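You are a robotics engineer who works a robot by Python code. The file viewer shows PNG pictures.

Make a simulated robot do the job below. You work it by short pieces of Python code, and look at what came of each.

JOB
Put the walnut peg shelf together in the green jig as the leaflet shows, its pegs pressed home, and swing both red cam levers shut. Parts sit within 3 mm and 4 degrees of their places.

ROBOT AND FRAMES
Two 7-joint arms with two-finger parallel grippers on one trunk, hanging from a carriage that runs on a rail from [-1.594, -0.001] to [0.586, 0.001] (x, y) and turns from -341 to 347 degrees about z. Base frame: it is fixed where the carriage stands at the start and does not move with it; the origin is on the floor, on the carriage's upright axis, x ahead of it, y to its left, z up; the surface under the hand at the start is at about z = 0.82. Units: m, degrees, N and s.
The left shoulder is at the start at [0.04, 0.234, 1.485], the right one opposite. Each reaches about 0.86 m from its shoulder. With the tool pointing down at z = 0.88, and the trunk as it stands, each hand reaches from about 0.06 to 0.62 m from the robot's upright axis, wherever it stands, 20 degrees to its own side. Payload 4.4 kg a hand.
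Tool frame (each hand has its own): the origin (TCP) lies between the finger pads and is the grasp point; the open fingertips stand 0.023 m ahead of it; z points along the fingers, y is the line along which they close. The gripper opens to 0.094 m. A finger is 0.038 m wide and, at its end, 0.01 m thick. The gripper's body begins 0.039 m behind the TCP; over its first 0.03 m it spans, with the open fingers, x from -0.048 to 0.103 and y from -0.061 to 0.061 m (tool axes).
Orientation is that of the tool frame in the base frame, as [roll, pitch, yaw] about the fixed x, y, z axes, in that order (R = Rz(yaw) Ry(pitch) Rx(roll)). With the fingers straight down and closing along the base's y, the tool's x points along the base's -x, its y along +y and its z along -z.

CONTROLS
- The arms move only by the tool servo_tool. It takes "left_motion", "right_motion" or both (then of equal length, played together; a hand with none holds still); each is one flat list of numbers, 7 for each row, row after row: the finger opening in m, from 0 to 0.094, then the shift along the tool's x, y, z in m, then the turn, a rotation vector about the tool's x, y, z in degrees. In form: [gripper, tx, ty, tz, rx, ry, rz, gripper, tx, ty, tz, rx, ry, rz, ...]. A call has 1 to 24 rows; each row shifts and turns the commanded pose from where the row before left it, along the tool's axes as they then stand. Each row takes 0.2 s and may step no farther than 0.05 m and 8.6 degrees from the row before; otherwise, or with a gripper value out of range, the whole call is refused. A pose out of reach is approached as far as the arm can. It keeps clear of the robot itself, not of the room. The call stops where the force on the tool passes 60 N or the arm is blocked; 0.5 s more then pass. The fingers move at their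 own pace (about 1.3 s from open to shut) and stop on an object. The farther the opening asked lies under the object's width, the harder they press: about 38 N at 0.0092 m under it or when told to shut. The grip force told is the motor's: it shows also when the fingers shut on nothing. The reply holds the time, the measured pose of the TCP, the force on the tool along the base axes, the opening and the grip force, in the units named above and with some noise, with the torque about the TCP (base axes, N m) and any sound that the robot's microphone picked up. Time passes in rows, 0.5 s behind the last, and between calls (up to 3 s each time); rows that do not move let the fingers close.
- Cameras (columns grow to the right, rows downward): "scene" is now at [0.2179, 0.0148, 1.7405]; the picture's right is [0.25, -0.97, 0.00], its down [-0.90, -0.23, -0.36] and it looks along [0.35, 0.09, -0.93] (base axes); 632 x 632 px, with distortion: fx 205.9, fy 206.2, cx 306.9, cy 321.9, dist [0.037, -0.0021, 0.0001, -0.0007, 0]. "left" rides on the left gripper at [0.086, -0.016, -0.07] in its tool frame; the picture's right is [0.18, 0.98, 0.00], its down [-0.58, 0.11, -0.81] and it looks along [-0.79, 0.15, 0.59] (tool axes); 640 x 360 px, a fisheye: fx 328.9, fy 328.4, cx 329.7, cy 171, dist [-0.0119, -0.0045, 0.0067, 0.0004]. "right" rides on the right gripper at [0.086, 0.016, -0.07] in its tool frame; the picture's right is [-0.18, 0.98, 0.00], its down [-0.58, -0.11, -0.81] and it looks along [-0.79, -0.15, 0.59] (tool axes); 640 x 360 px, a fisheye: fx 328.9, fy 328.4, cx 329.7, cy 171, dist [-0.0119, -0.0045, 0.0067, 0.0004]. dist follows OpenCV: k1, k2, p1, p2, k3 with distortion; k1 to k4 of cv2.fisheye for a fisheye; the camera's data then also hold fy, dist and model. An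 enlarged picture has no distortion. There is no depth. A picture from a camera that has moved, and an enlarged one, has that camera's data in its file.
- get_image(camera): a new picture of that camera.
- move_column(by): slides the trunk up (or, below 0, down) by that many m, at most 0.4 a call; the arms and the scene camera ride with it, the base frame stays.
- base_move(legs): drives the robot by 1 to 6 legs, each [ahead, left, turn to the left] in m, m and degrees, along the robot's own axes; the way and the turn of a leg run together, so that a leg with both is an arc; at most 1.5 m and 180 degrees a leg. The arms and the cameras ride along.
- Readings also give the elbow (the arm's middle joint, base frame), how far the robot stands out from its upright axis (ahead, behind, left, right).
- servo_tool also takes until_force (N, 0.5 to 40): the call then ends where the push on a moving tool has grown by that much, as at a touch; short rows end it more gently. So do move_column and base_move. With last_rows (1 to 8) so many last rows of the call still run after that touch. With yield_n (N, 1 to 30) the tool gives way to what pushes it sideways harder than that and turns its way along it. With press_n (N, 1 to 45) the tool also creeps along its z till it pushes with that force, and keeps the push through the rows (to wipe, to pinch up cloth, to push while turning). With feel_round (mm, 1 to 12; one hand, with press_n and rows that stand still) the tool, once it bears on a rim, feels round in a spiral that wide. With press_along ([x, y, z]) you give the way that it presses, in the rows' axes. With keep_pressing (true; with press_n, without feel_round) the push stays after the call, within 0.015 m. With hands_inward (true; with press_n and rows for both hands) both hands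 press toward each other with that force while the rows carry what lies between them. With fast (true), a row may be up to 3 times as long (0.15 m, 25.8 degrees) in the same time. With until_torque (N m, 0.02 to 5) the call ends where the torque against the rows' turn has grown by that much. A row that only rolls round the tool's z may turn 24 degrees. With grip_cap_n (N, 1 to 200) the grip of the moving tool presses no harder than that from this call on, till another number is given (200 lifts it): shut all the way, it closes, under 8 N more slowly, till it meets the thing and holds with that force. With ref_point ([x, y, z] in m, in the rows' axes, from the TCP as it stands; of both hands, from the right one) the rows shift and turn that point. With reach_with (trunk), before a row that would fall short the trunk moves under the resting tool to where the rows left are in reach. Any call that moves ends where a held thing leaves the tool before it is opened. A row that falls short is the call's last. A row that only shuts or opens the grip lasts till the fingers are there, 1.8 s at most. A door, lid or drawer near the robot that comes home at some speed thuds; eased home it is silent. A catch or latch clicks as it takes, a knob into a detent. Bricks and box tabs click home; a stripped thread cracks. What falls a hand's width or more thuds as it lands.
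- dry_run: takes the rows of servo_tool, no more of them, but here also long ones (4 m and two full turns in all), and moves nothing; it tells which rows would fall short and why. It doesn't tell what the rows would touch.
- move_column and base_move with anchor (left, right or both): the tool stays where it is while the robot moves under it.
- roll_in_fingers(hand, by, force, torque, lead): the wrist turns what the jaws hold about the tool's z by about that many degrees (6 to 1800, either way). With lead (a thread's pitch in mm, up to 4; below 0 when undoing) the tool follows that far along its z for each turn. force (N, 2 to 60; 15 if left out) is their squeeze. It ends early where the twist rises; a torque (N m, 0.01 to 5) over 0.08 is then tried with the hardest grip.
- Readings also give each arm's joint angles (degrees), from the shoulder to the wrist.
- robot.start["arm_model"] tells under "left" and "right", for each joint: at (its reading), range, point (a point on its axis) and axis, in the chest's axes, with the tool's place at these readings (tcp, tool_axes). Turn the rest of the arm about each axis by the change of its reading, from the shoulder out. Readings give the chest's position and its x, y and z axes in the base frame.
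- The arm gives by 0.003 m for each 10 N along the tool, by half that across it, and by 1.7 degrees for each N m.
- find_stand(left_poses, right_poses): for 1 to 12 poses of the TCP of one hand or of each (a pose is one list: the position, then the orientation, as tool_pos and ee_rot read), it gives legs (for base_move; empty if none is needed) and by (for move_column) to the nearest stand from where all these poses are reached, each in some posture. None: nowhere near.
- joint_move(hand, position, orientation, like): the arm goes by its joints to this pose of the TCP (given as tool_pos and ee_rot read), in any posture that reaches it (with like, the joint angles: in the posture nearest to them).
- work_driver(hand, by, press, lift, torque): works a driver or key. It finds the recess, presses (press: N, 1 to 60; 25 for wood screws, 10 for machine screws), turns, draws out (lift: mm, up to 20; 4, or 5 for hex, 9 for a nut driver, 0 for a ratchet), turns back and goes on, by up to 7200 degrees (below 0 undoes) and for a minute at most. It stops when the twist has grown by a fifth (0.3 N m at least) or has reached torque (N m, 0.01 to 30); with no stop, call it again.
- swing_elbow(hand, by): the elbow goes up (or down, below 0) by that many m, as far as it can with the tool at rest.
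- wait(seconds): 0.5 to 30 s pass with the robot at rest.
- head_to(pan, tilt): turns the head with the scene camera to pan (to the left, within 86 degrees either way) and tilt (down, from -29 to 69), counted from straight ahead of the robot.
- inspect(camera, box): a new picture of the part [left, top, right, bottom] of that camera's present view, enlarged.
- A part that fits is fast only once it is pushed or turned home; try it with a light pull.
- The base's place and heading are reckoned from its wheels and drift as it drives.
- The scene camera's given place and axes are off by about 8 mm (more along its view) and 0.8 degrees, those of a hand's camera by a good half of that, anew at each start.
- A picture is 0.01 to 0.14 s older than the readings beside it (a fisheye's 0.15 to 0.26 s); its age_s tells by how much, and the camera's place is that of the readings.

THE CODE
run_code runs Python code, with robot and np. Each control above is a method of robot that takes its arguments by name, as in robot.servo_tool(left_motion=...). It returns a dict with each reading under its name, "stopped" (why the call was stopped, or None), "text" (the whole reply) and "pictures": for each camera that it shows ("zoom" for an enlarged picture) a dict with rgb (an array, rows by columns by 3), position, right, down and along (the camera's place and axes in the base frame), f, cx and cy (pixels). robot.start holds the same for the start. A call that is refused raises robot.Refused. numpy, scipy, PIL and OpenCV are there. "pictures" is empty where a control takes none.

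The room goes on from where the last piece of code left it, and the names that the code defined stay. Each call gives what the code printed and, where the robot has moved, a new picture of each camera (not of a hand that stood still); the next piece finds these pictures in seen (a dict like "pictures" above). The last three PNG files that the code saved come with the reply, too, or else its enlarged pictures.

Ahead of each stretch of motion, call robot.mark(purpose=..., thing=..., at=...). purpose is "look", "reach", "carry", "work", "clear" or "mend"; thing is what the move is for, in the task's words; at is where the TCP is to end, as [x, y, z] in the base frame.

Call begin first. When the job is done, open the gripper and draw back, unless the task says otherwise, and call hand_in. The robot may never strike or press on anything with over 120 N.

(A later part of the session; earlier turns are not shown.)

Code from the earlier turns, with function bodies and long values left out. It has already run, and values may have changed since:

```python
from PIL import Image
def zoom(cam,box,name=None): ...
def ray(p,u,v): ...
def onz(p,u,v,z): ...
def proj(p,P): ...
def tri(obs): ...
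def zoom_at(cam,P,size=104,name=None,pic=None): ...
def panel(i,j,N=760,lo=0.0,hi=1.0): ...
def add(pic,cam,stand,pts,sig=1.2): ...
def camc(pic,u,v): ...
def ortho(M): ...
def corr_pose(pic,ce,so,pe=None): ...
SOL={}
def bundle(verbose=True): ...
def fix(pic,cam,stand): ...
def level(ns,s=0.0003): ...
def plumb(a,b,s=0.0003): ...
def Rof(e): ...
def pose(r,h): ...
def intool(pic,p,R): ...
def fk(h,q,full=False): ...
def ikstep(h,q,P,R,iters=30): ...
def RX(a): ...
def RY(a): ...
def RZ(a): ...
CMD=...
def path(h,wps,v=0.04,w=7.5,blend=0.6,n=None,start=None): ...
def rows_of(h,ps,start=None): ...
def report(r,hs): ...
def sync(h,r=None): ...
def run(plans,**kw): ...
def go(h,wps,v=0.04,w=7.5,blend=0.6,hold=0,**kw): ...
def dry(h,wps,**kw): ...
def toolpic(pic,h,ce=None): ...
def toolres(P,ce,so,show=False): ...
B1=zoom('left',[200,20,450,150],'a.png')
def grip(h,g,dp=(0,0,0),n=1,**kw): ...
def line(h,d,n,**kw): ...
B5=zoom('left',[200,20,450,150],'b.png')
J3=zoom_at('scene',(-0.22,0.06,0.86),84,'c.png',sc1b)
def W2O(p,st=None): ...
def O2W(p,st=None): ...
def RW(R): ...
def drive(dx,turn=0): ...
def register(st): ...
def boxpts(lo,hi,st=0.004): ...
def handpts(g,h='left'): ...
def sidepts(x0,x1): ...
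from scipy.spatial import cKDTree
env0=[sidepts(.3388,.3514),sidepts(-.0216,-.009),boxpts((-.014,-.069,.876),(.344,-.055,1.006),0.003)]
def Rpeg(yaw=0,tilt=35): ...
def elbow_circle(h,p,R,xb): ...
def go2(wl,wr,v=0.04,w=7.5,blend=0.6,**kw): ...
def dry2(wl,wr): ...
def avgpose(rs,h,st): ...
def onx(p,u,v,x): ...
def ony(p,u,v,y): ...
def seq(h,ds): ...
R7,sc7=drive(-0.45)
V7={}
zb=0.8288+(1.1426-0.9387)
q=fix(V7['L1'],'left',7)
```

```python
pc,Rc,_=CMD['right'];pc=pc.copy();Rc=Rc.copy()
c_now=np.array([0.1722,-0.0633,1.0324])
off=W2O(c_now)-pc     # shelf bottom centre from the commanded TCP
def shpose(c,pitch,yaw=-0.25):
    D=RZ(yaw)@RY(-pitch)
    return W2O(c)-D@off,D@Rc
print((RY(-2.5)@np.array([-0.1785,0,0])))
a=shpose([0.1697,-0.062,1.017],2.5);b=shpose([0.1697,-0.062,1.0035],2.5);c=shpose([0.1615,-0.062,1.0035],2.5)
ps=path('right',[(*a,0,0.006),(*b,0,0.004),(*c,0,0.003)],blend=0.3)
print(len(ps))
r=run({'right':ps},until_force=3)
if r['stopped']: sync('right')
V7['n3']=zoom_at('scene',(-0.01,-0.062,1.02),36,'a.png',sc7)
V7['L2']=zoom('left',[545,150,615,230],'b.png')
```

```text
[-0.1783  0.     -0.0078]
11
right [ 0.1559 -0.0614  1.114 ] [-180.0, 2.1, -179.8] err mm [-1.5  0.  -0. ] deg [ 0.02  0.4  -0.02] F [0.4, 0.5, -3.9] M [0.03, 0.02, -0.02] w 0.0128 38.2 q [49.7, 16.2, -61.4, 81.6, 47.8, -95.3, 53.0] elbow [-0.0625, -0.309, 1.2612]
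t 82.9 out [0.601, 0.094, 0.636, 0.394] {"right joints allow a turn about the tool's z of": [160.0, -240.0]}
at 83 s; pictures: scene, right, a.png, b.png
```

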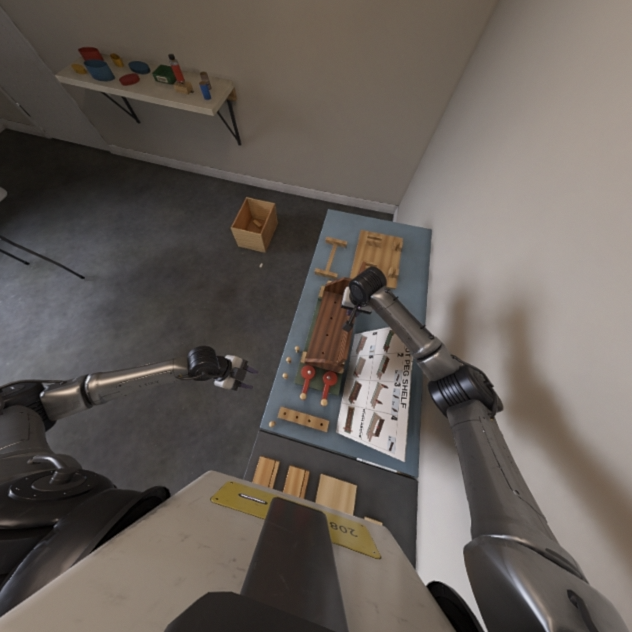

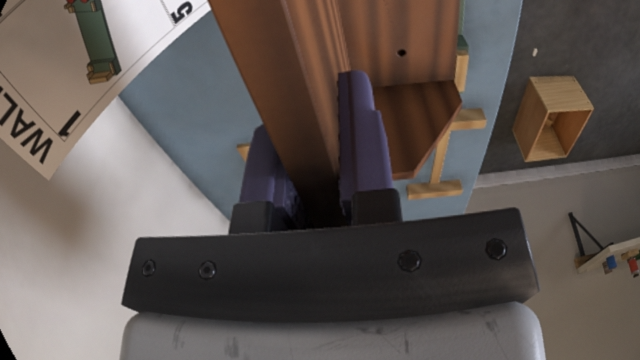

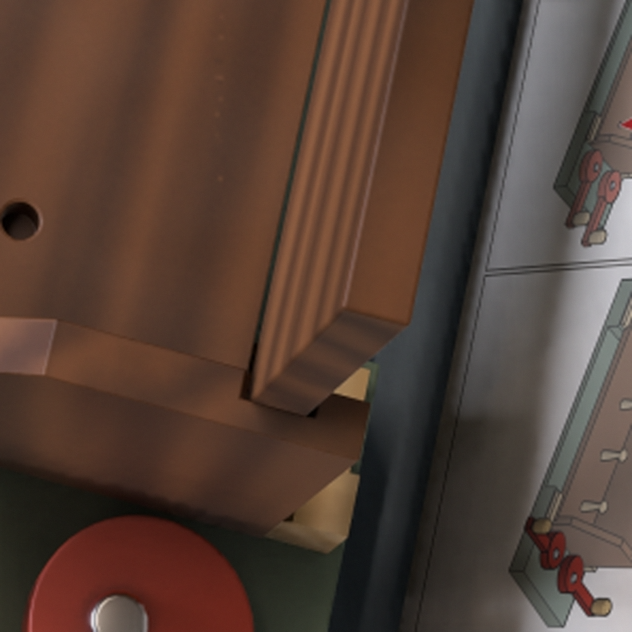

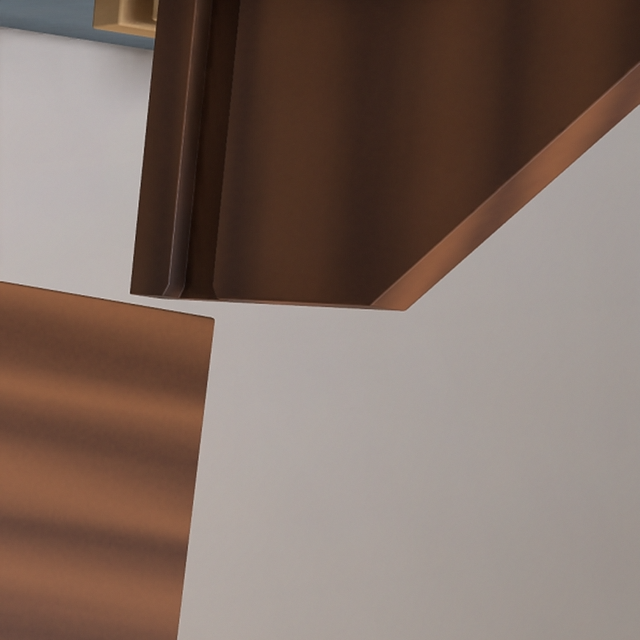

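```python
a=shpose([0.1615,-0.062,0.993],0.2);b=shpose([0.1652,-0.062,0.972],0.2);c=shpose([0.1660,-0.062,0.93],0.2)
ps=path('right',[(*a,0,0.003),(*b,0,0.005),(*c,0,0.005)],blend=0.3)
print(len(ps))
r=run({'right':ps},until_force=3.5)
if r['stopped']: sync('right')
else:
    a=shpose([0.1660,-0.062,0.881],0.2);b=shpose([0.1660,-0.062,0.872],0.2)
    ps=path('right',[(*a,0,0.005),(*b,0,0.0015)],blend=0.3)
    r=run({'right':ps},until_force=6)
    if r['stopped']: sync('right')
print('bottom z',r['right_tool_pos'][2]-0.9387+0.8288)
V7['n3']=zoom_at('scene',(0.03,-0.04,0.95),60,'a.png',sc7)
V7['L2']=zoom('left',[500,70,630,210],'b.png')
```

```text
18
right [ 0.1655 -0.0609  1.0402] [-179.8, 0.2, 180.0] err mm [-0.8  0.5 -0.4] deg [-0.2  -0.   -0.23] F [0.3, -0.8, -2.8] M [0.03, -0.03, 0.04] w 0.0128 37.7 q [47.0, 12.3, -62.8, 68.5, 45.6, -86.9, 47.5] elbow [-0.0709, -0.2843, 1.2424]
t 86.9 out [0.614, 0.094, 0.636, 0.37] {"right joints allow a turn about the tool's z of": [160.0, -230.0]}
right [ 0.1659 -0.061   0.9852] [-179.7, -0.1, 180.0] err mm [-0.4  0.4  2.6] deg [-0.3   0.3  -0.23] F [-0.6, 0.6, 1.4] M [0.04, 0.22, 0.02] w 0.0128 38.1 q [44.9, 8.9, -63.5, 58.0, 43.8, -79.5, 43.3] elbow [-0.0793, -0.262, 1.2314]
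t 90.7 out [0.615, 0.094, 0.636, 0.349] {"right joints allow a turn about the tool's z of": [160.0, -220.0]}
bottom z 0.8753
at 91 s; pictures: scene, right, a.png, b.png
```

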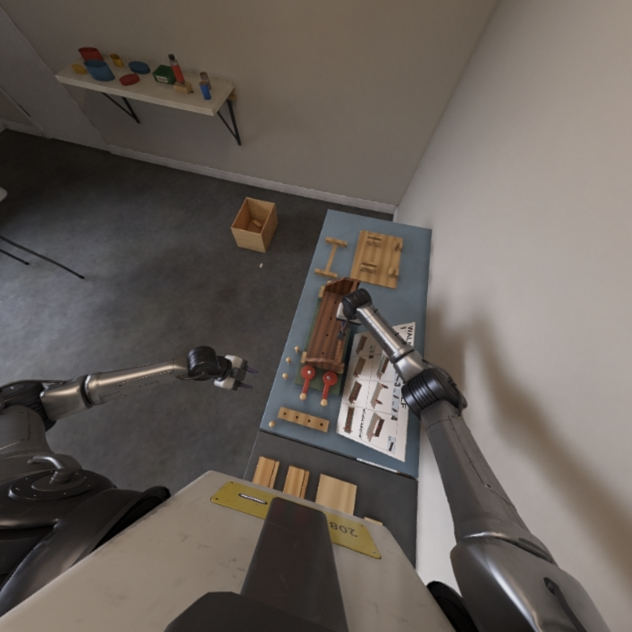

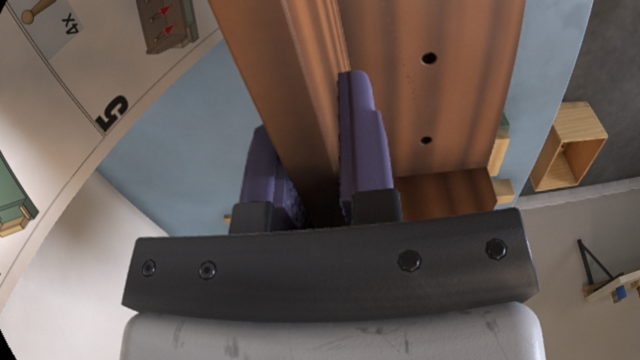

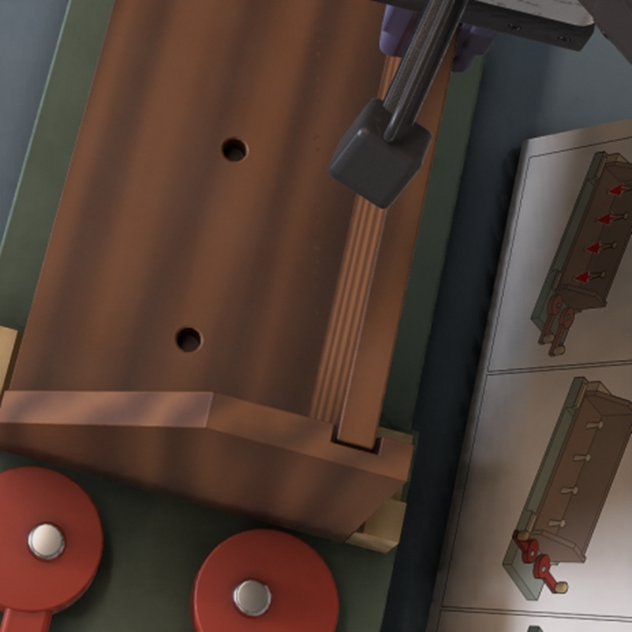

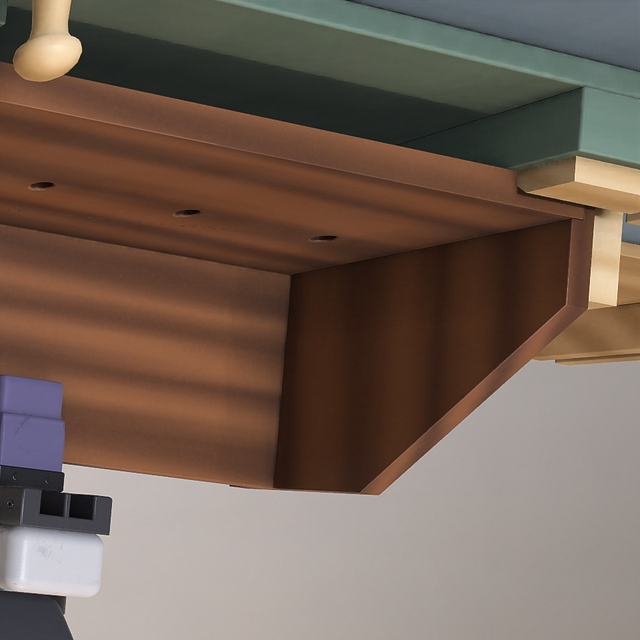

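```python
V7['p3']=zoom_at('scene',(-0.22,0.08,0.86),70,'a.png',sc7)
P=SOL['P'];zh=P['P1'][2]
P3=onz(fix(J3,'scene',1),150,428,zh);print(P3,proj(fix(V7['p3'],'scene',7),P3))
for yaw,tilt in ((-30,35),(-25,38)):
    Rq=Rpeg(yaw,tilt);g=W2O(P3)-Rq[:,2]*0.008;t=W2O(P['j1']+[0,0,0.055])-Rq[:,2]*0.008
    dry('left',[(g+[0,0.02,0.06],Rq,0.04),(g,Rq,0.04),(g+[0,0,0.08],Rq,0.04),(t+[0.02,0.13,0.03],Rq,0.04),(t+[0,0,0.02],Rq,0.04),(t,Rq,0.04)])
```

```text
[-0.271   0.1209  0.8846] [[170.9875 441.9854]]
22 every row is in reach
22 every row is in reach
at 91 s; pictures: scene, a.png
```

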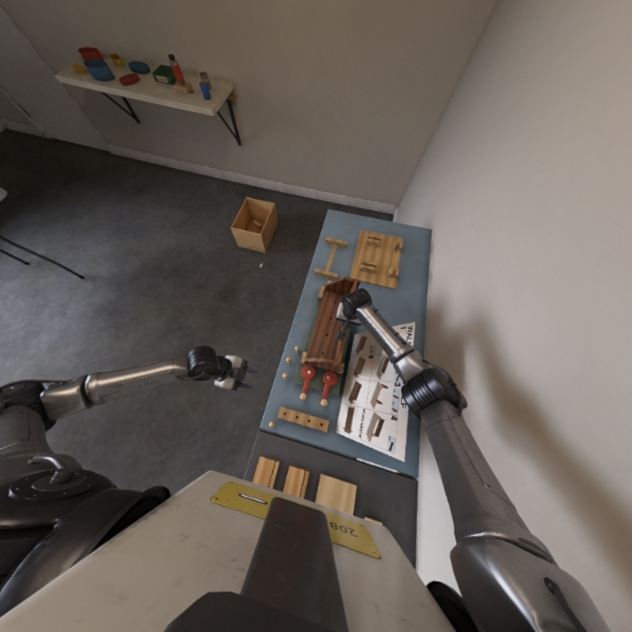

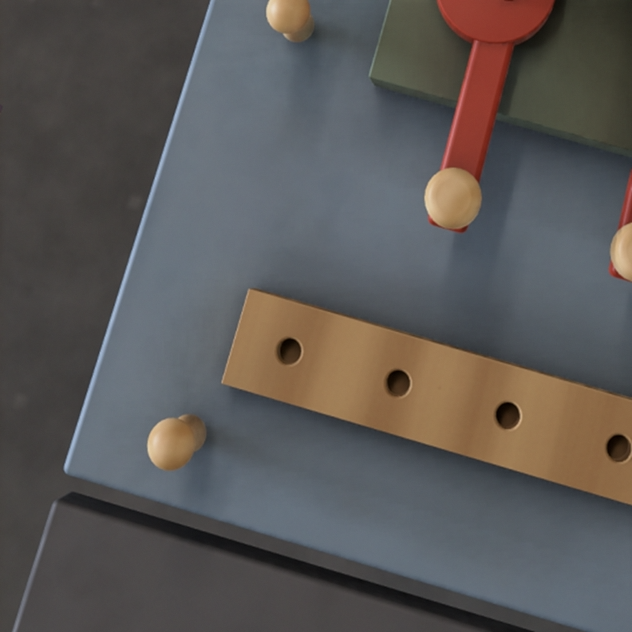

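```python
P3=(P3+onz(fix(V7['p3'],'scene',7),171,444,zh))/2
robot.mark(purpose="clear",thing="walnut shelf board",at=[0.2,-0.14,1.12])
r=grip('right',0.04,dp=(0,0,0.002),n=3)
pr_,Rr_,_=CMD['right']
Rq=RW(Rpeg(-30,35));g=W2O(P3)-Rq[:,2]*0.008
robot.mark(purpose="reach",thing="first peg",at=list(map(float,g)))
if r['right_width']>0.03:
    r=go2([(g+[0.005,0.012,0.055],Rq,0.04,0.03),(g,Rq,0.036,0.018)],[(pr_+[0,0,0.065],Rr_,0.04,0.02),(np.array([0.2,-0.14,1.12]),Rr_,0.04,0.025)],blend=0.4)
PB=[200,20,450,150]
E1=zoom('left',PB,'a.png')
V7['all']=zoom_at('scene',(0.14,-0.02,0.93),110,'b.png',sc7)
```

```text
right [ 0.1659 -0.0613  0.985 ] [-179.7, -0.1, 180.0] err mm [-0.4  0.1  0.4] deg [-0.3   0.3  -0.23] F [-0.6, -0.5, -0.4] M [0.01, 0.01, -0.03] w 0.0399 0.0 q [44.9, 8.9, -63.4, 58.0, 43.8, -79.5, 43.3] elbow [-0.0793, -0.262, 1.2314]
t 91.5 out [0.615, 0.094, 0.636, 0.349] {'left_mean force': [0.05, -0.12, 0.01], 'right_mean force': [0.41, 0.13, 0.14], "right joints allow a turn about the tool's z of": [160.0, -220.0]}
left [-0.2695  0.1249  0.8895] [-180.0, 35.2, 60.0] err mm [-0.8  0.3 -1.6] deg [-0.17  0.1   0.04] F [-0.3, 0.3, -0.5] M [0.01, 0.01, -0.02] w 0.0357 0.0 q [0.9, 41.6, -69.1, 103.9, -126.2, 49.3, 105.5] elbow [-0.3421, 0.4623, 1.1839]
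right [ 0.2018 -0.14    1.1201] [-179.7, -0.1, 180.0] err mm [1.8 0.  0.1] deg [-0.3   0.3  -0.23] F [0.8, 0.2, -0.1] M [-0.01, 0.0, -0.01] w 0.0399 0.0 q [52.4, 20.9, -57.9, 74.1, 52.1, -94.3, 42.2] elbow [-0.0553, -0.3388, 1.28]
t 94.2 out [0.649, 0.094, 0.539, 0.428] {"left joints allow a turn about the tool's z of": [350.0, -120.0], "right joints allow a turn about the tool's z of": [170.0, -220.0]}
at 94 s; pictures: scene, right, left, a.png, b.png
```

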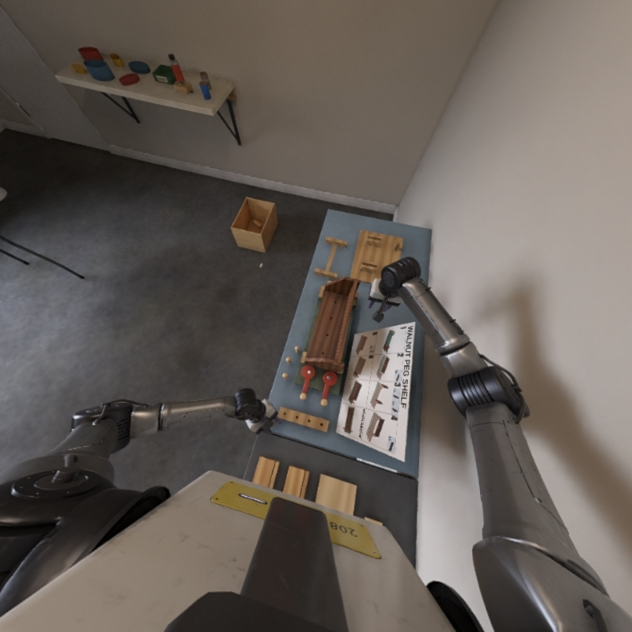

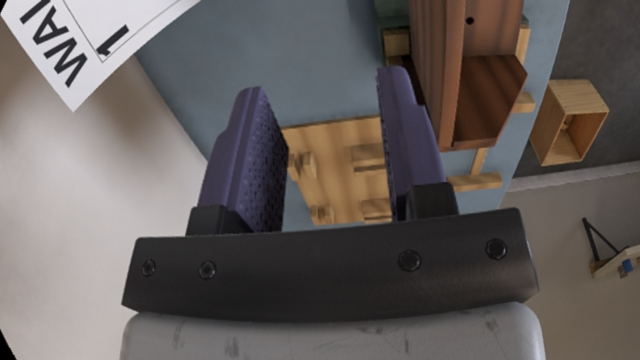

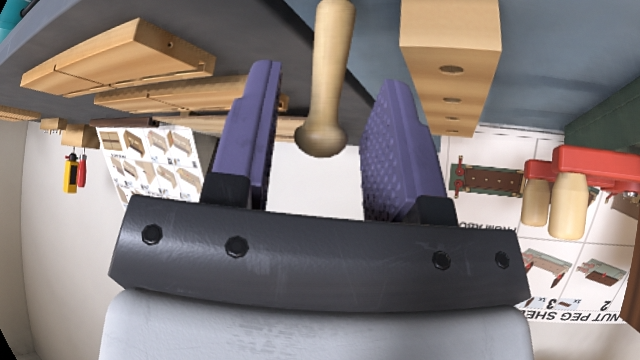

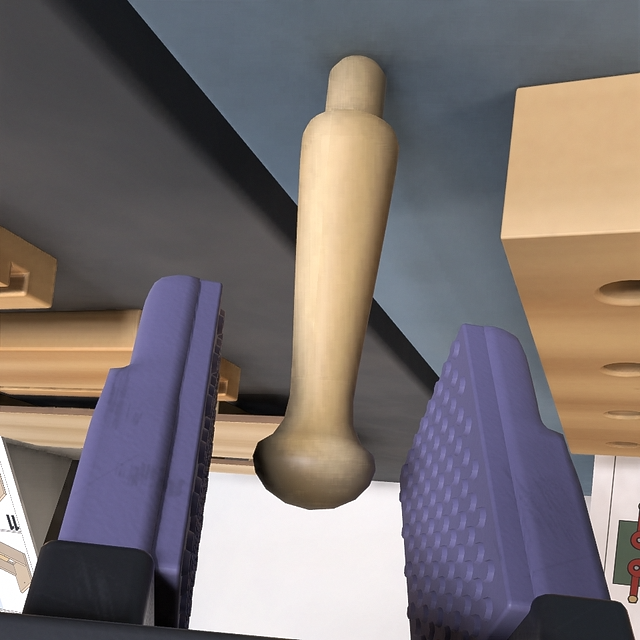

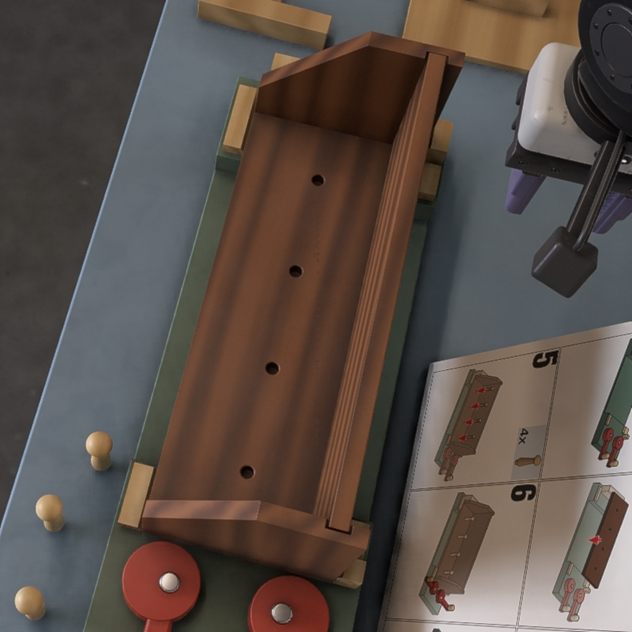

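```python
def headtool(pic,a,b,D=0.0198):
    q=toolpic(pic,'left');o,d1=ray(q,*a);_,d2=ray(q,*b);ang=np.arccos(d1@d2);d=(d1+d2)/np.linalg.norm(d1+d2)
    return o+d*D/2/np.sin(ang/2)
ht=headtool(E1,(253,459),(376,467));print(ht,headtool(B5,(267,453),(388,462)),headtool(B1,(263,460),(383,468)))
p,R,_=CMD['left'];p2=p+R[:,1]*ht[1]
r=run({'left':[(p2,R,0.03),(p2,R,0.0),(p2,R,0.0),(p2,R,0.0),(p2,R,0.0)]},grip_cap_n=200);rP=r
TB=[290,0,390,2]
E2=zoom('left',PB);E3=zoom('left',TB)
Image.fromarray(np.hstack([E2['rgb'],E3['rgb']])).save('a.png');print(E3['f'])
```

```text
[-0.0021 -0.001   0.0083] [-0.0025  0.0012  0.0103] [-0.0041  0.0008  0.0101]
left [-0.2701  0.1248  0.8891] [-180.0, 35.2, 60.0] err mm [-0.6 -0.3 -2. ] deg [-0.17  0.1   0.04] F [1.7, 0.0, -1.0] M [0.02, 0.0, 0.0] w 0.0181 38.0 q [0.8, 41.7, -69.1, 104.0, -126.3, 49.2, 105.5] elbow [-0.3423, 0.4617, 1.1849]
t 95.7 out [0.649, 0.094, 0.54, 0.428] {'left_mean force': [-0.11, -0.16, 0.07], 'right_mean force': [0.06, -0.22, 0.04], "left joints allow a turn about the tool's z of": [350.0, -120.0]}
1882.4
at 96 s; pictures: scene, left, a.png
```

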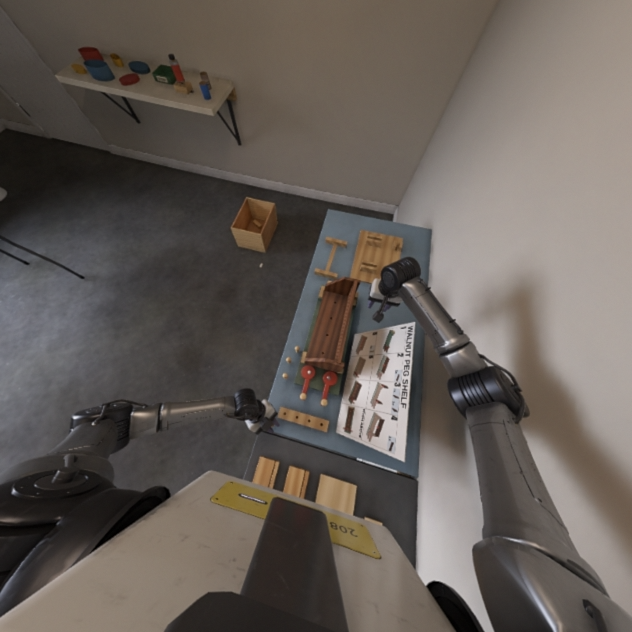

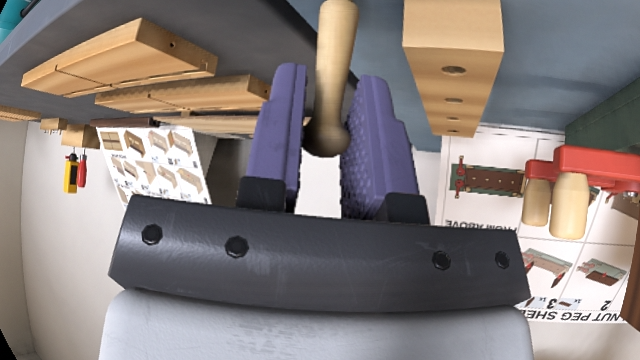

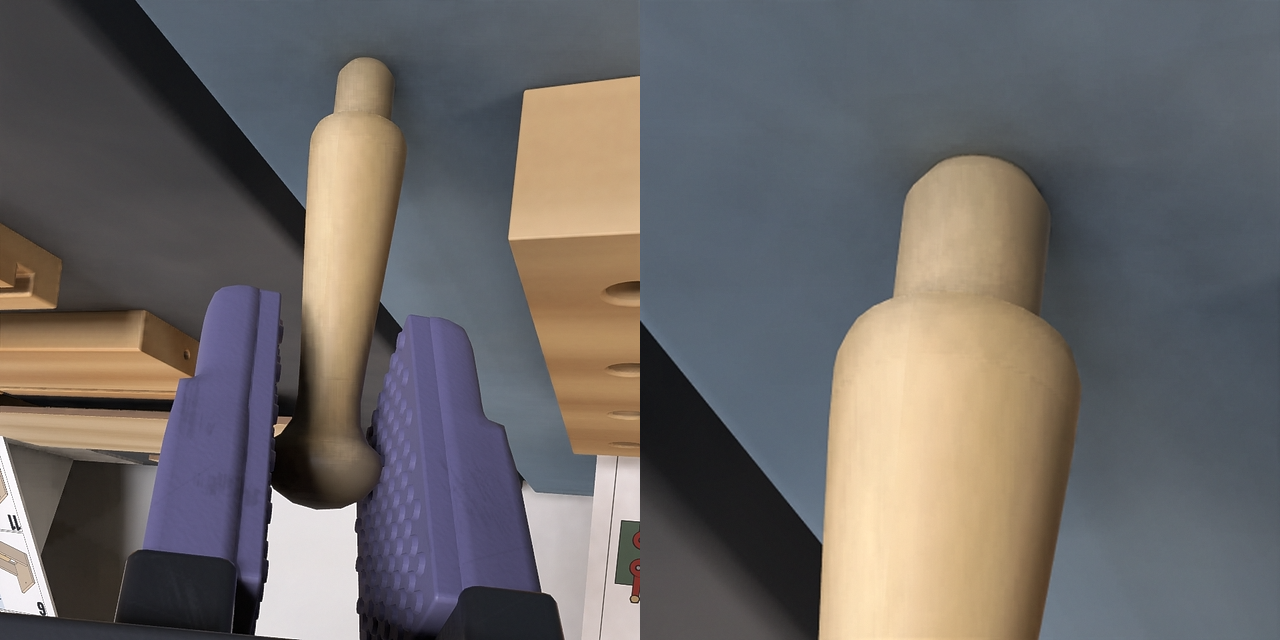

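```python
ZT=0.8203;ZB=0.8754
def worldpic(pic,p,R,h='left'):
    q=toolpic(pic,h);q.update(position=p+R@q['position'],right=R@q['right'],down=R@q['down'],along=R@q['along']);return q
pm=np.array([-0.2701,0.1249,0.8894]);Rm=pose(rP,'left')[1]
q=worldpic(E3,pm,Rm)
a,b=onz(q,266,196,ZT+0.0012),onz(q,411,212,ZT+0.0012);tip=(a+b)/2-[0,0,0.0012];print('tip',tip,np.linalg.norm(a-b),'head',pm+Rm@(ht*[1,0,1]),'pic pose',fix(E3,'left',1)['position'],q['position'])
f_=onz(q,335,155,ZT);print('front',f_,np.linalg.norm(f_-tip))
o,d=ray(q,322,294);hd=np.linalg.norm((tip-o)[:2])
for rr in (0.005,0.007,0.0075): print('shoulder z',rr,o[2]+d[2]*(hd-rr)/np.linalg.norm(d[:2])-ZT)
TIP=Rm.T@(tip-pm);print(TIP)
def pegpts(c): return boxpts((c[0]-.009,c[1]-.009,c[2]-.06),(c[0]+.009,c[1]+.009,c[2]+.008),.003)
def clearance(ps,pegs,held=None,h='left'):
    T=cKDTree(np.vstack(env0+[pegpts(c) for c in pegs]));out=[];prev=CMD[h]
    for x in ps:
        m=9
        for t in (0.33,0.66,1):
            pts=handpts(max(x[2],0.018),h)
            if held is not None: pts=np.vstack([pts,np.linspace([0,0,0.008],held,12)])
            m=min(m,T.query(pts@x[1].T+prev[0]*(1-t)+x[0]*t)[0].min())
        out.append(int(m*1000));prev=x
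    print('clearance',out);return min(out)
P=SOL['P']
p,R,_=CMD['left'];p=p.copy()
t=W2O(P['j1'])-R@TIP
wl=[(p+[0,0,0.05],R,0,0.025),(p+[0.12,0.005,0.095],R,0),(t+[0.04,0.11,0.04],R,0),(t+[0.003,0.005,0.022],R,0,0.03),(t+[0,0,0.005],R,0,0.015)]
ps=path('left',wl)
ok=clearance(ps,[P['P1'],P['P2'],P['P4']],TIP);dry('left',wl)
if ok>=6:
    robot.mark(purpose="carry",thing="first peg",at=list(map(float,t)))
    r=run({'left':ps});rHv=r
    E4=zoom('left',PB);E5=zoom('left',TB)
    Image.fromarray(np.hstack([E4['rgb'],E5['rgb']])).save('a.png')
    E6=zoom_at('scene',P['j1']+[0,0,0.03],40,'b.png',sc7)
```

```text
tip [-0.2719  0.1218  0.8203] 0.009132228836054024 head [-0.2733  0.1193  0.8838] pic pose [-0.2281  0.2278  0.8994] [-0.2276  0.2285  0.8992]
front [-0.2714  0.1245  0.8203] 0.002741538464636303
shoulder z 0.005 0.010138991130651642
shoulder z 0.007 0.011383143429585463
shoulder z 0.0075 0.011694181504319001
[ 0.0369 -0.      0.0585]
clearance [105, 108, 113, 100, 83, 57, 29, 24, 24, 24, 23, 24, 37, 42, 29, 21, 17, 16]
18 every row is in reach
left [ 0.0406 -0.0006  0.9489] [-180.0, 35.2, 60.0] err mm [-1.1 -0.5 -0.6] deg [-0.17  0.1   0.04] F [0.4, 0.6, 0.6] M [0.02, 0.03, 0.0] w 0.0181 38.2 q [34.1, 12.9, -63.9, 66.4, -106.5, 68.7, 95.2] elbow [-0.1375, 0.2927, 1.1822]
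t 99.8 out [0.649, 0.094, 0.374, 0.428] {"left joints allow a turn about the tool's z of": [270.0, -80.0]}
at 100 s; pictures: scene, left, a.png, b.png
```

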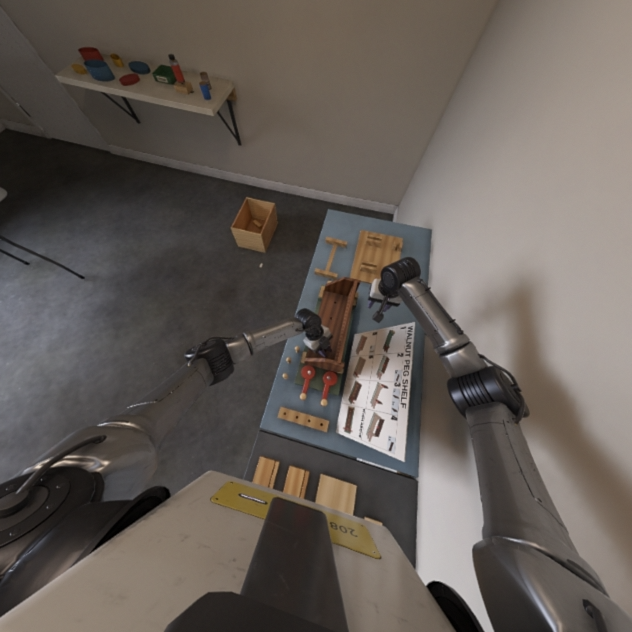

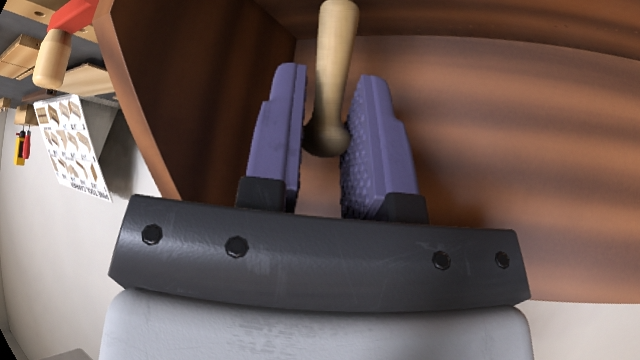

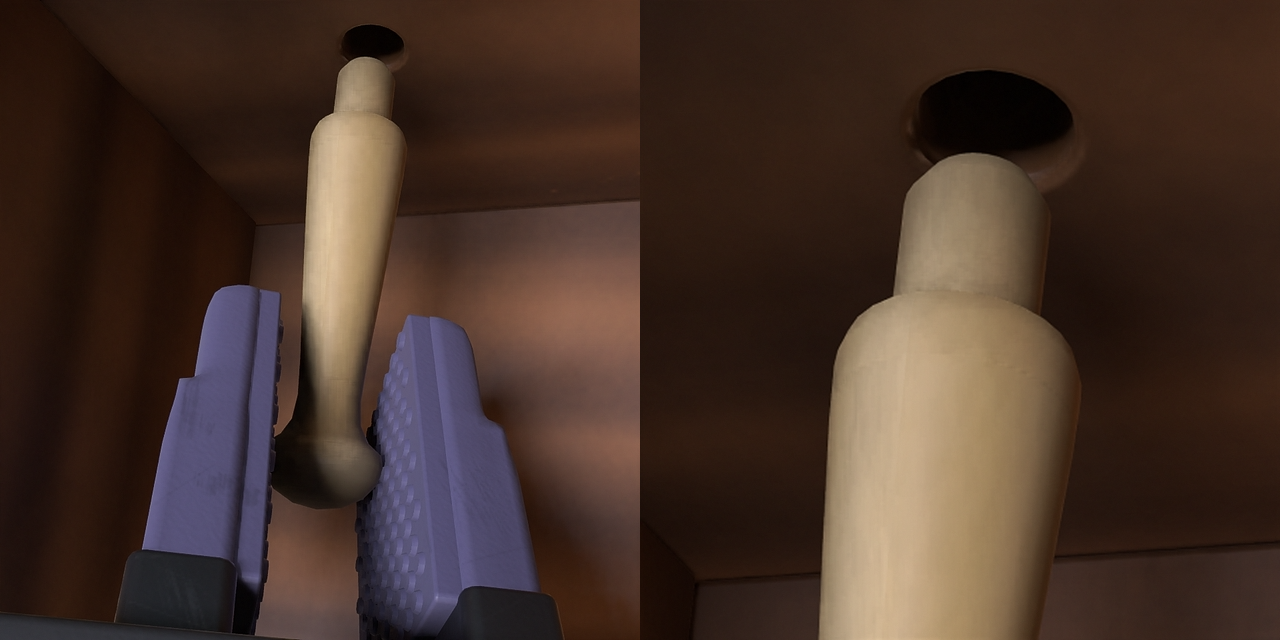

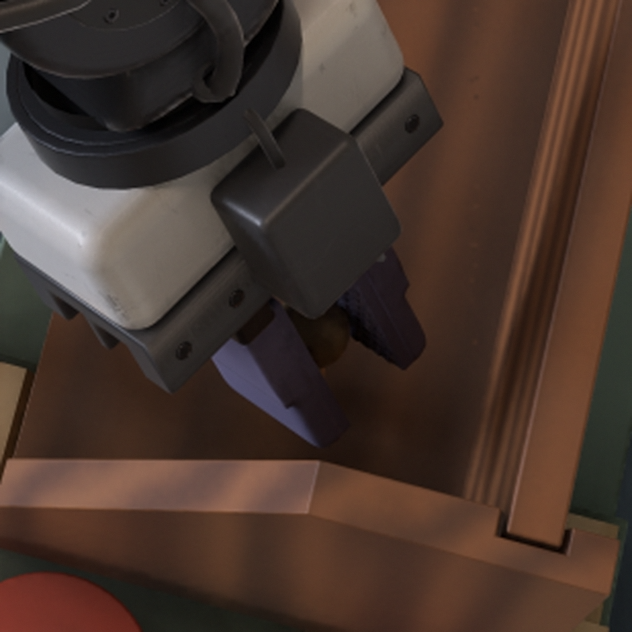

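```python
def tipfrom(pic,pm,Rm,l,r_,front,rt=0.0036):
    q=worldpic(pic,pm,Rm);m=(onz(q,*l,ZT+0.0012)+onz(q,*r_,ZT+0.0012))/2;f_=onz(q,*front,ZT);o=q['position']
    u=(m-o)*[1,1,0];u/=np.linalg.norm(u);t=o+u*((f_-o)@u+rt);t[2]=ZT
    return t,Rm.T@(t-pm)
tw,TIP=tipfrom(E5,pm,Rm,(265,195),(411,211),(335,153));print(tw,TIP)
ph=np.array([0.0408,-0.0005,0.9487]);Rh=pose(rHv,'left')[1]
q=worldpic(E5,ph,Rh);print(fix(E5,'left',1)['position']-q['position'])
hl,hr,hf=onz(q,265,122,ZB),onz(q,448,140,ZB),onz(q,360,68,ZB);hc=(hl+hr)/2
print('hole',hc,np.linalg.norm(hl-hr),np.linalg.norm(hf-hc),'model',W2O(P['j1']),'tip',ph+Rh@TIP)
E7=zoom('left',[200,0,640,4]);
Image.fromarray(np.clip(np.hstack([E7['rgb'],E5['rgb']])*2.2,0,255).astype(np.uint8)).save('a.png')
print(proj(worldpic(E7,ph,Rh),[W2O(P['j1']),W2O(P['j2'])]))
```

```text
[-0.2722  0.1211  0.8203] [0.0363 0.0001 0.059 ]
[ 0.0015 -0.0001 -0.0026]
hole [ 0.0392 -0.0046  0.8754] 0.0116189089429298 0.005434141056671836 model [ 0.04   -0.003   0.8754] tip [ 0.0387 -0.0043  0.8796]
[[156.6972 341.1047]
 [431.4397 298.1792]]
at 100 s; pictures: a.png
```

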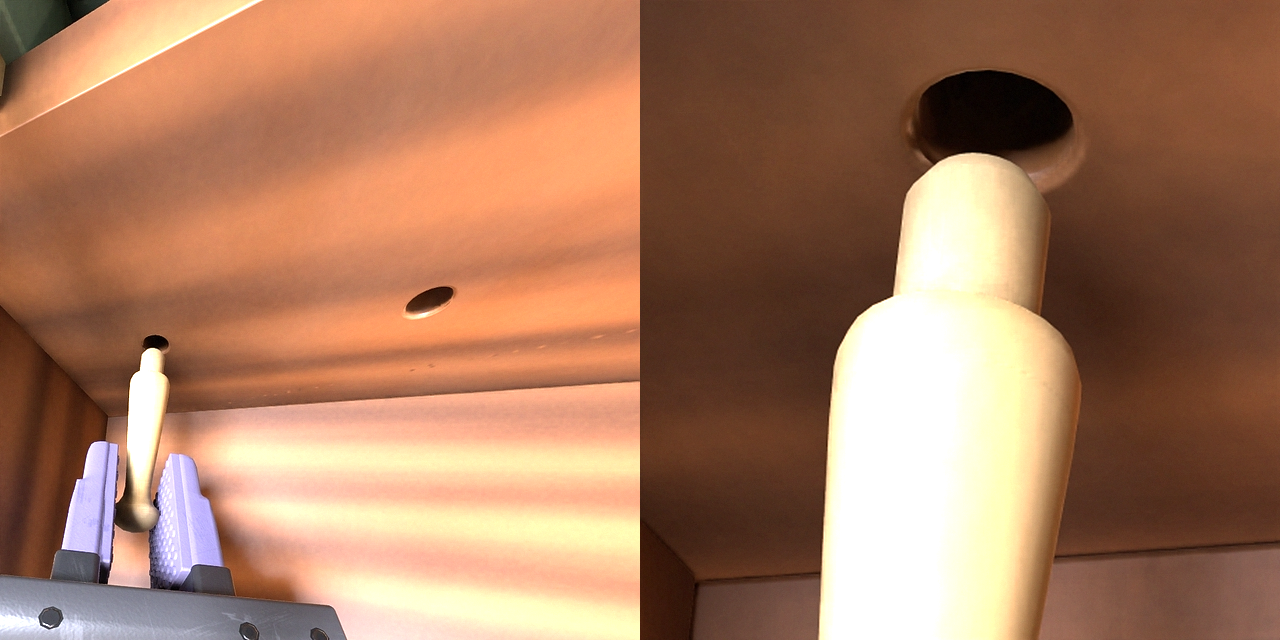

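```python
q=worldpic(E7,ph,Rh)
j2=onz(q,429,302.5,ZB);e1,e2=onz(q,0,137,ZB),onz(q,259,0,ZB)
print(hc,j2,np.linalg.norm(j2-hc),e1,e2,q['position'])
print([np.linalg.norm(P['j%d'%(i+1)]-P['j%d'%i]) for i in (1,2,3)])
```

```text
[ 0.0392 -0.0046  0.8754] [ 0.124  -0.0047  0.8754] 0.08476711624113491 [0.0258 0.0608 0.8754] [0.0762 0.0611 0.8754] [0.0833 0.1031 0.9585]
[np.float64(0.0838942424700718), np.float64(0.0834103410588078), np.float64(0.08378461571948277)]
at 100 s; pictures: none, as the robot has not moved
```

```python
robot.mark(purpose="work",thing="first peg",at=[0.0416,0.0,0.933])
zs=pm[2]-ZT+ZB   # TCP height with the tip at the board's top
p0=CMD['left'][0].copy()
r=run({'left':seq('left',[(0.0008,0.0005,-z) for z in (0.001,0.003,0.005,0.007,0.009,0.011,0.013,0.015,0.017)])},until_force=8)
if r['stopped']: CMD['left'][0][2]=r['left_tool_pos'][2]
print('depth',zs-r['left_tool_pos'][2])
E8=zoom('left',PB);E9=zoom('left',TB)
Image.fromarray(np.clip(np.hstack([E8['rgb'],E9['rgb']])*1.4,0,255).astype(np.uint8)).save('a.png')
```

```text
STOPPED: stopped in row 5 (left hand): the force on the tool changed by as much as was asked; the commanded pose now lies on the row's line, as far along as the tool got
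left [0.043  0.001  0.9461] [-180.0, 35.2, 60.0] err mm [ 0.5  0.6 13.6] deg [-0.17  0.1   0.04] F [-0.1, -0.1, 2.2] M [-0.03, -0.01, -0.03] w 0.0181 38.5 q [34.2, 12.7, -63.8, 65.6, -106.3, 68.6, 94.7] elbow [-0.1389, 0.2919, 1.1871]
t 101.2 out [0.649, 0.094, 0.373, 0.428] {"left joints allow a turn about the tool's z of": [260.0, -80.0], 'stopped in row 5 (left hand)': "the force on the tool changed by as much as was asked; the commanded pose now lies on the row's line, as far along as the tool got"}
depth -0.0016000000000001569
at 101 s; pictures: scene, a.png
```

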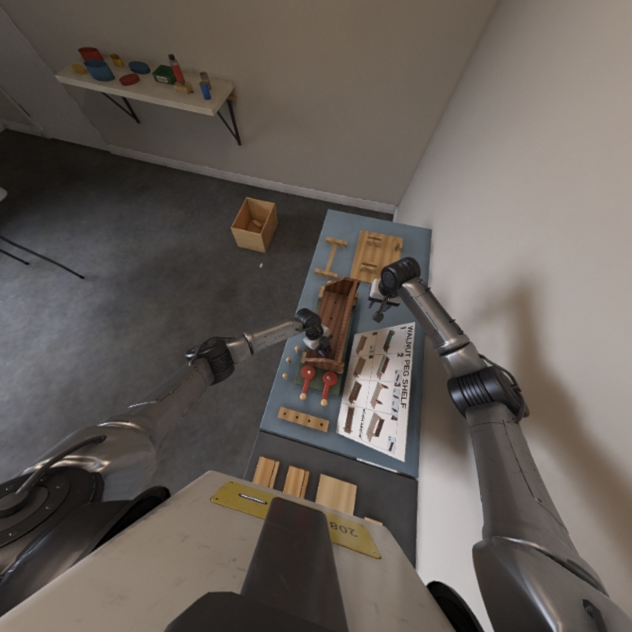

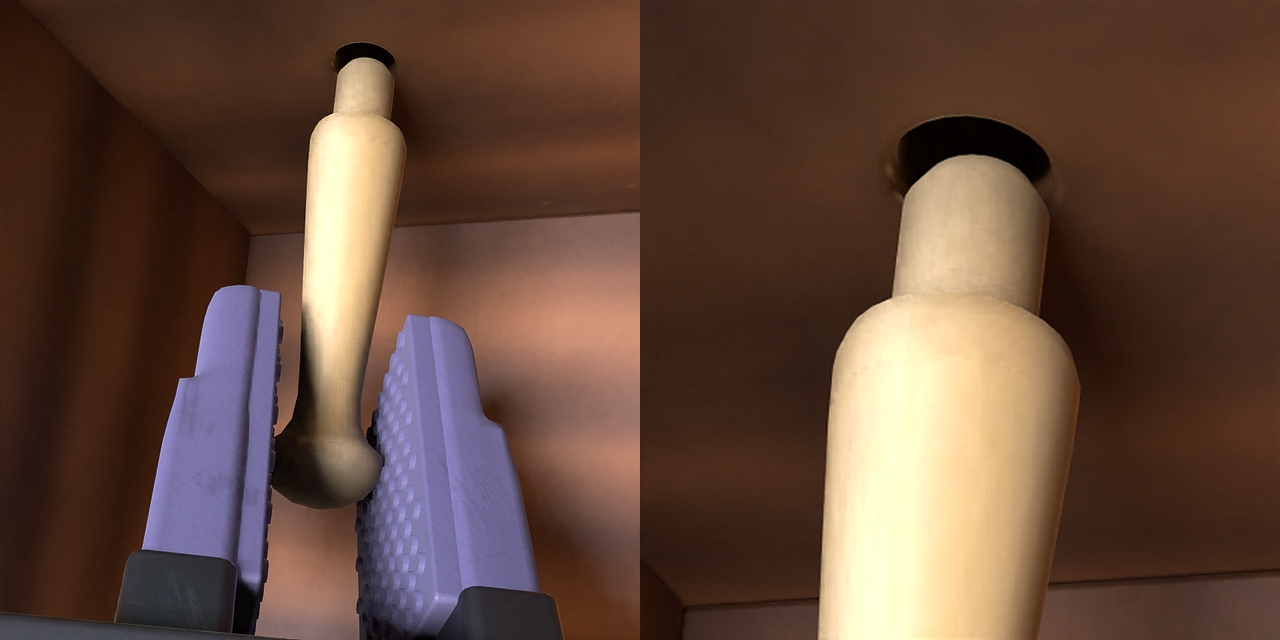

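```python
u=np.array([0.38,0.925,0]);w_=CMD['left'][1][:,1]
d=u*0.0020-w_*0.0001
r=run({'left':seq('left',[d*0.3+[0,0,0.001],d+[0,0,0.001],d]+[d-[0,0,z] for z in (0.0015,0.003,0.005,0.007,0.009,0.011,0.013)])},until_force=8)
if r['stopped']: CMD['left'][0][2]=r['left_tool_pos'][2]
zs=0.9456
print('depth',zs-r['left_tool_pos'][2])
def pegpics(name='a.png'):
    a=zoom('left',PB);b=zoom('left',TB)
    Image.fromarray(np.clip(np.hstack([a['rgb'],b['rgb']])*1.3,0,255).astype(np.uint8)).save(name);return a,b
E10,E11=pegpics()
```

```text
STOPPED: stopped in row 10 (left hand): the force on the tool changed by as much as was asked; the commanded pose now lies on the row's line, as far along as the tool got
left [0.0434 0.0031 0.9417] [-180.0, 35.3, 59.9] err mm [0.2 0.8 8.6] deg [-0.26  0.15 -0.06] F [1.9, 0.3, -2.1] M [0.04, -0.07, 0.01] w 0.0181 37.8 q [34.1, 12.4, -63.8, 64.1, -105.9, 68.2, 93.3] elbow [-0.1402, 0.293, 1.1861]
t 103.6 out [0.649, 0.094, 0.371, 0.428] {"left joints allow a turn about the tool's z of": [260.0, -80.0], 'stopped in row 10 (left hand)': "the force on the tool changed by as much as was asked; the commanded pose now lies on the row's line, as far along as the tool got"}
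depth 0.0039000000000000146
at 104 s; pictures: scene, left, a.png
```

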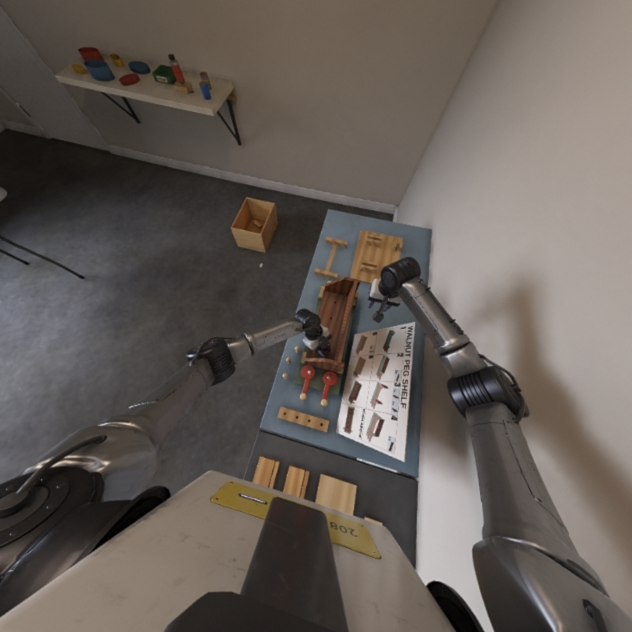

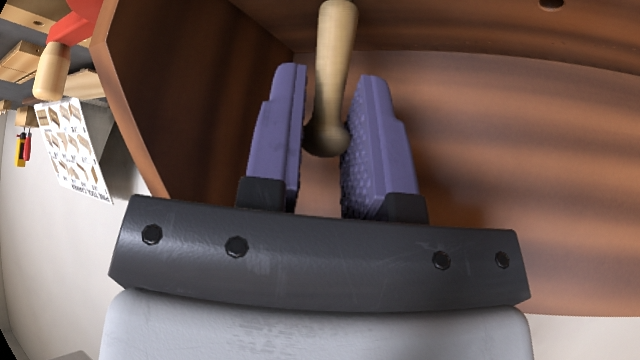

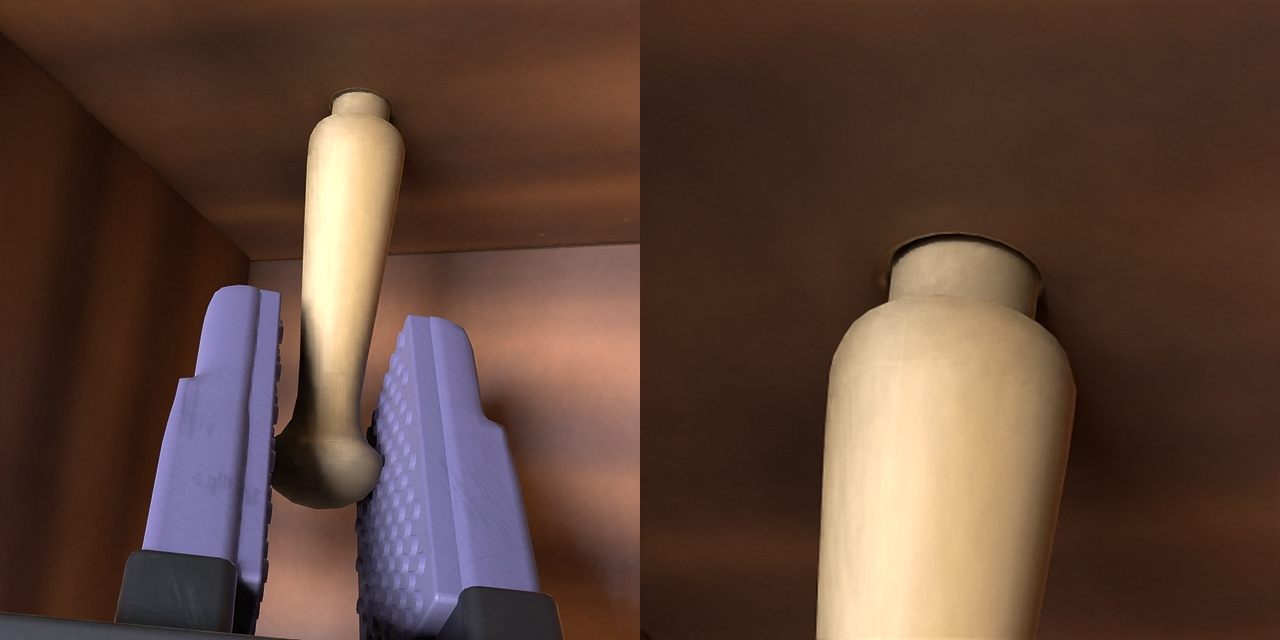

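```python
hz=CMD['left'][1][:,2]*[1,1,0];hz/=np.linalg.norm(hz)
pA=CMD['left'][0].copy()
r=run({'left':seq('left',[hz*0.09*z-[0,0,z] for z in np.arange(1,13)*0.0018])},until_force=30)
print(r['text'][-300:])
if r['stopped']: CMD['left'][0]=np.array(r['left_tool_pos'])
print('depth',zs-r['left_tool_pos'][2])
E12,E13=pegpics()
```

```text
STOPPED: stopped in row 12 (left hand): the force on the tool changed by as much as was asked; the commanded pose now lies on the row's line, as far along as the tool got
left [ 0.0451 -0.      0.9321] [179.7, 35.6, 59.7] err mm [ 2.9 -0.7 12. ] deg [-0.64  0.09 -0.08] F [1.0, -1.4, -2.4] M [-0.05, -0.09, -0.01] w 0.0182 38.1 q [34.2, 11.3, -63.8, 61.7, -105.5, 67.4, 91.6] elbow [-0.1368, 0.2834, 1.1841]
t 106.5 out [0.649, 0.094, 0.364, 0.428] {"left joints allow a turn about the tool's z of": [260.0, -80.0], 'heard': 'snap', 'stopped in row 12 (left hand)': "the force on the tool changed by as much as was asked; the commanded pose now lies on the row's line, as far along as the tool got"}
52, 0.0001, 1.4852]
chest axes: [[1.0, 0.0089, 0.0001], [-0.0089, 1.0, 0.0], [-0.0001, 0.0, 1.0]]
head pan, tilt: [14.3, 68.8]
heard: snap
stopped in row 12 (left hand): the force on the tool changed by as much as was asked; the commanded pose now lies on the row's line, as far along as the tool got
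depth 0.013499999999999956
at 107 s; pictures: scene, left, a.png
```

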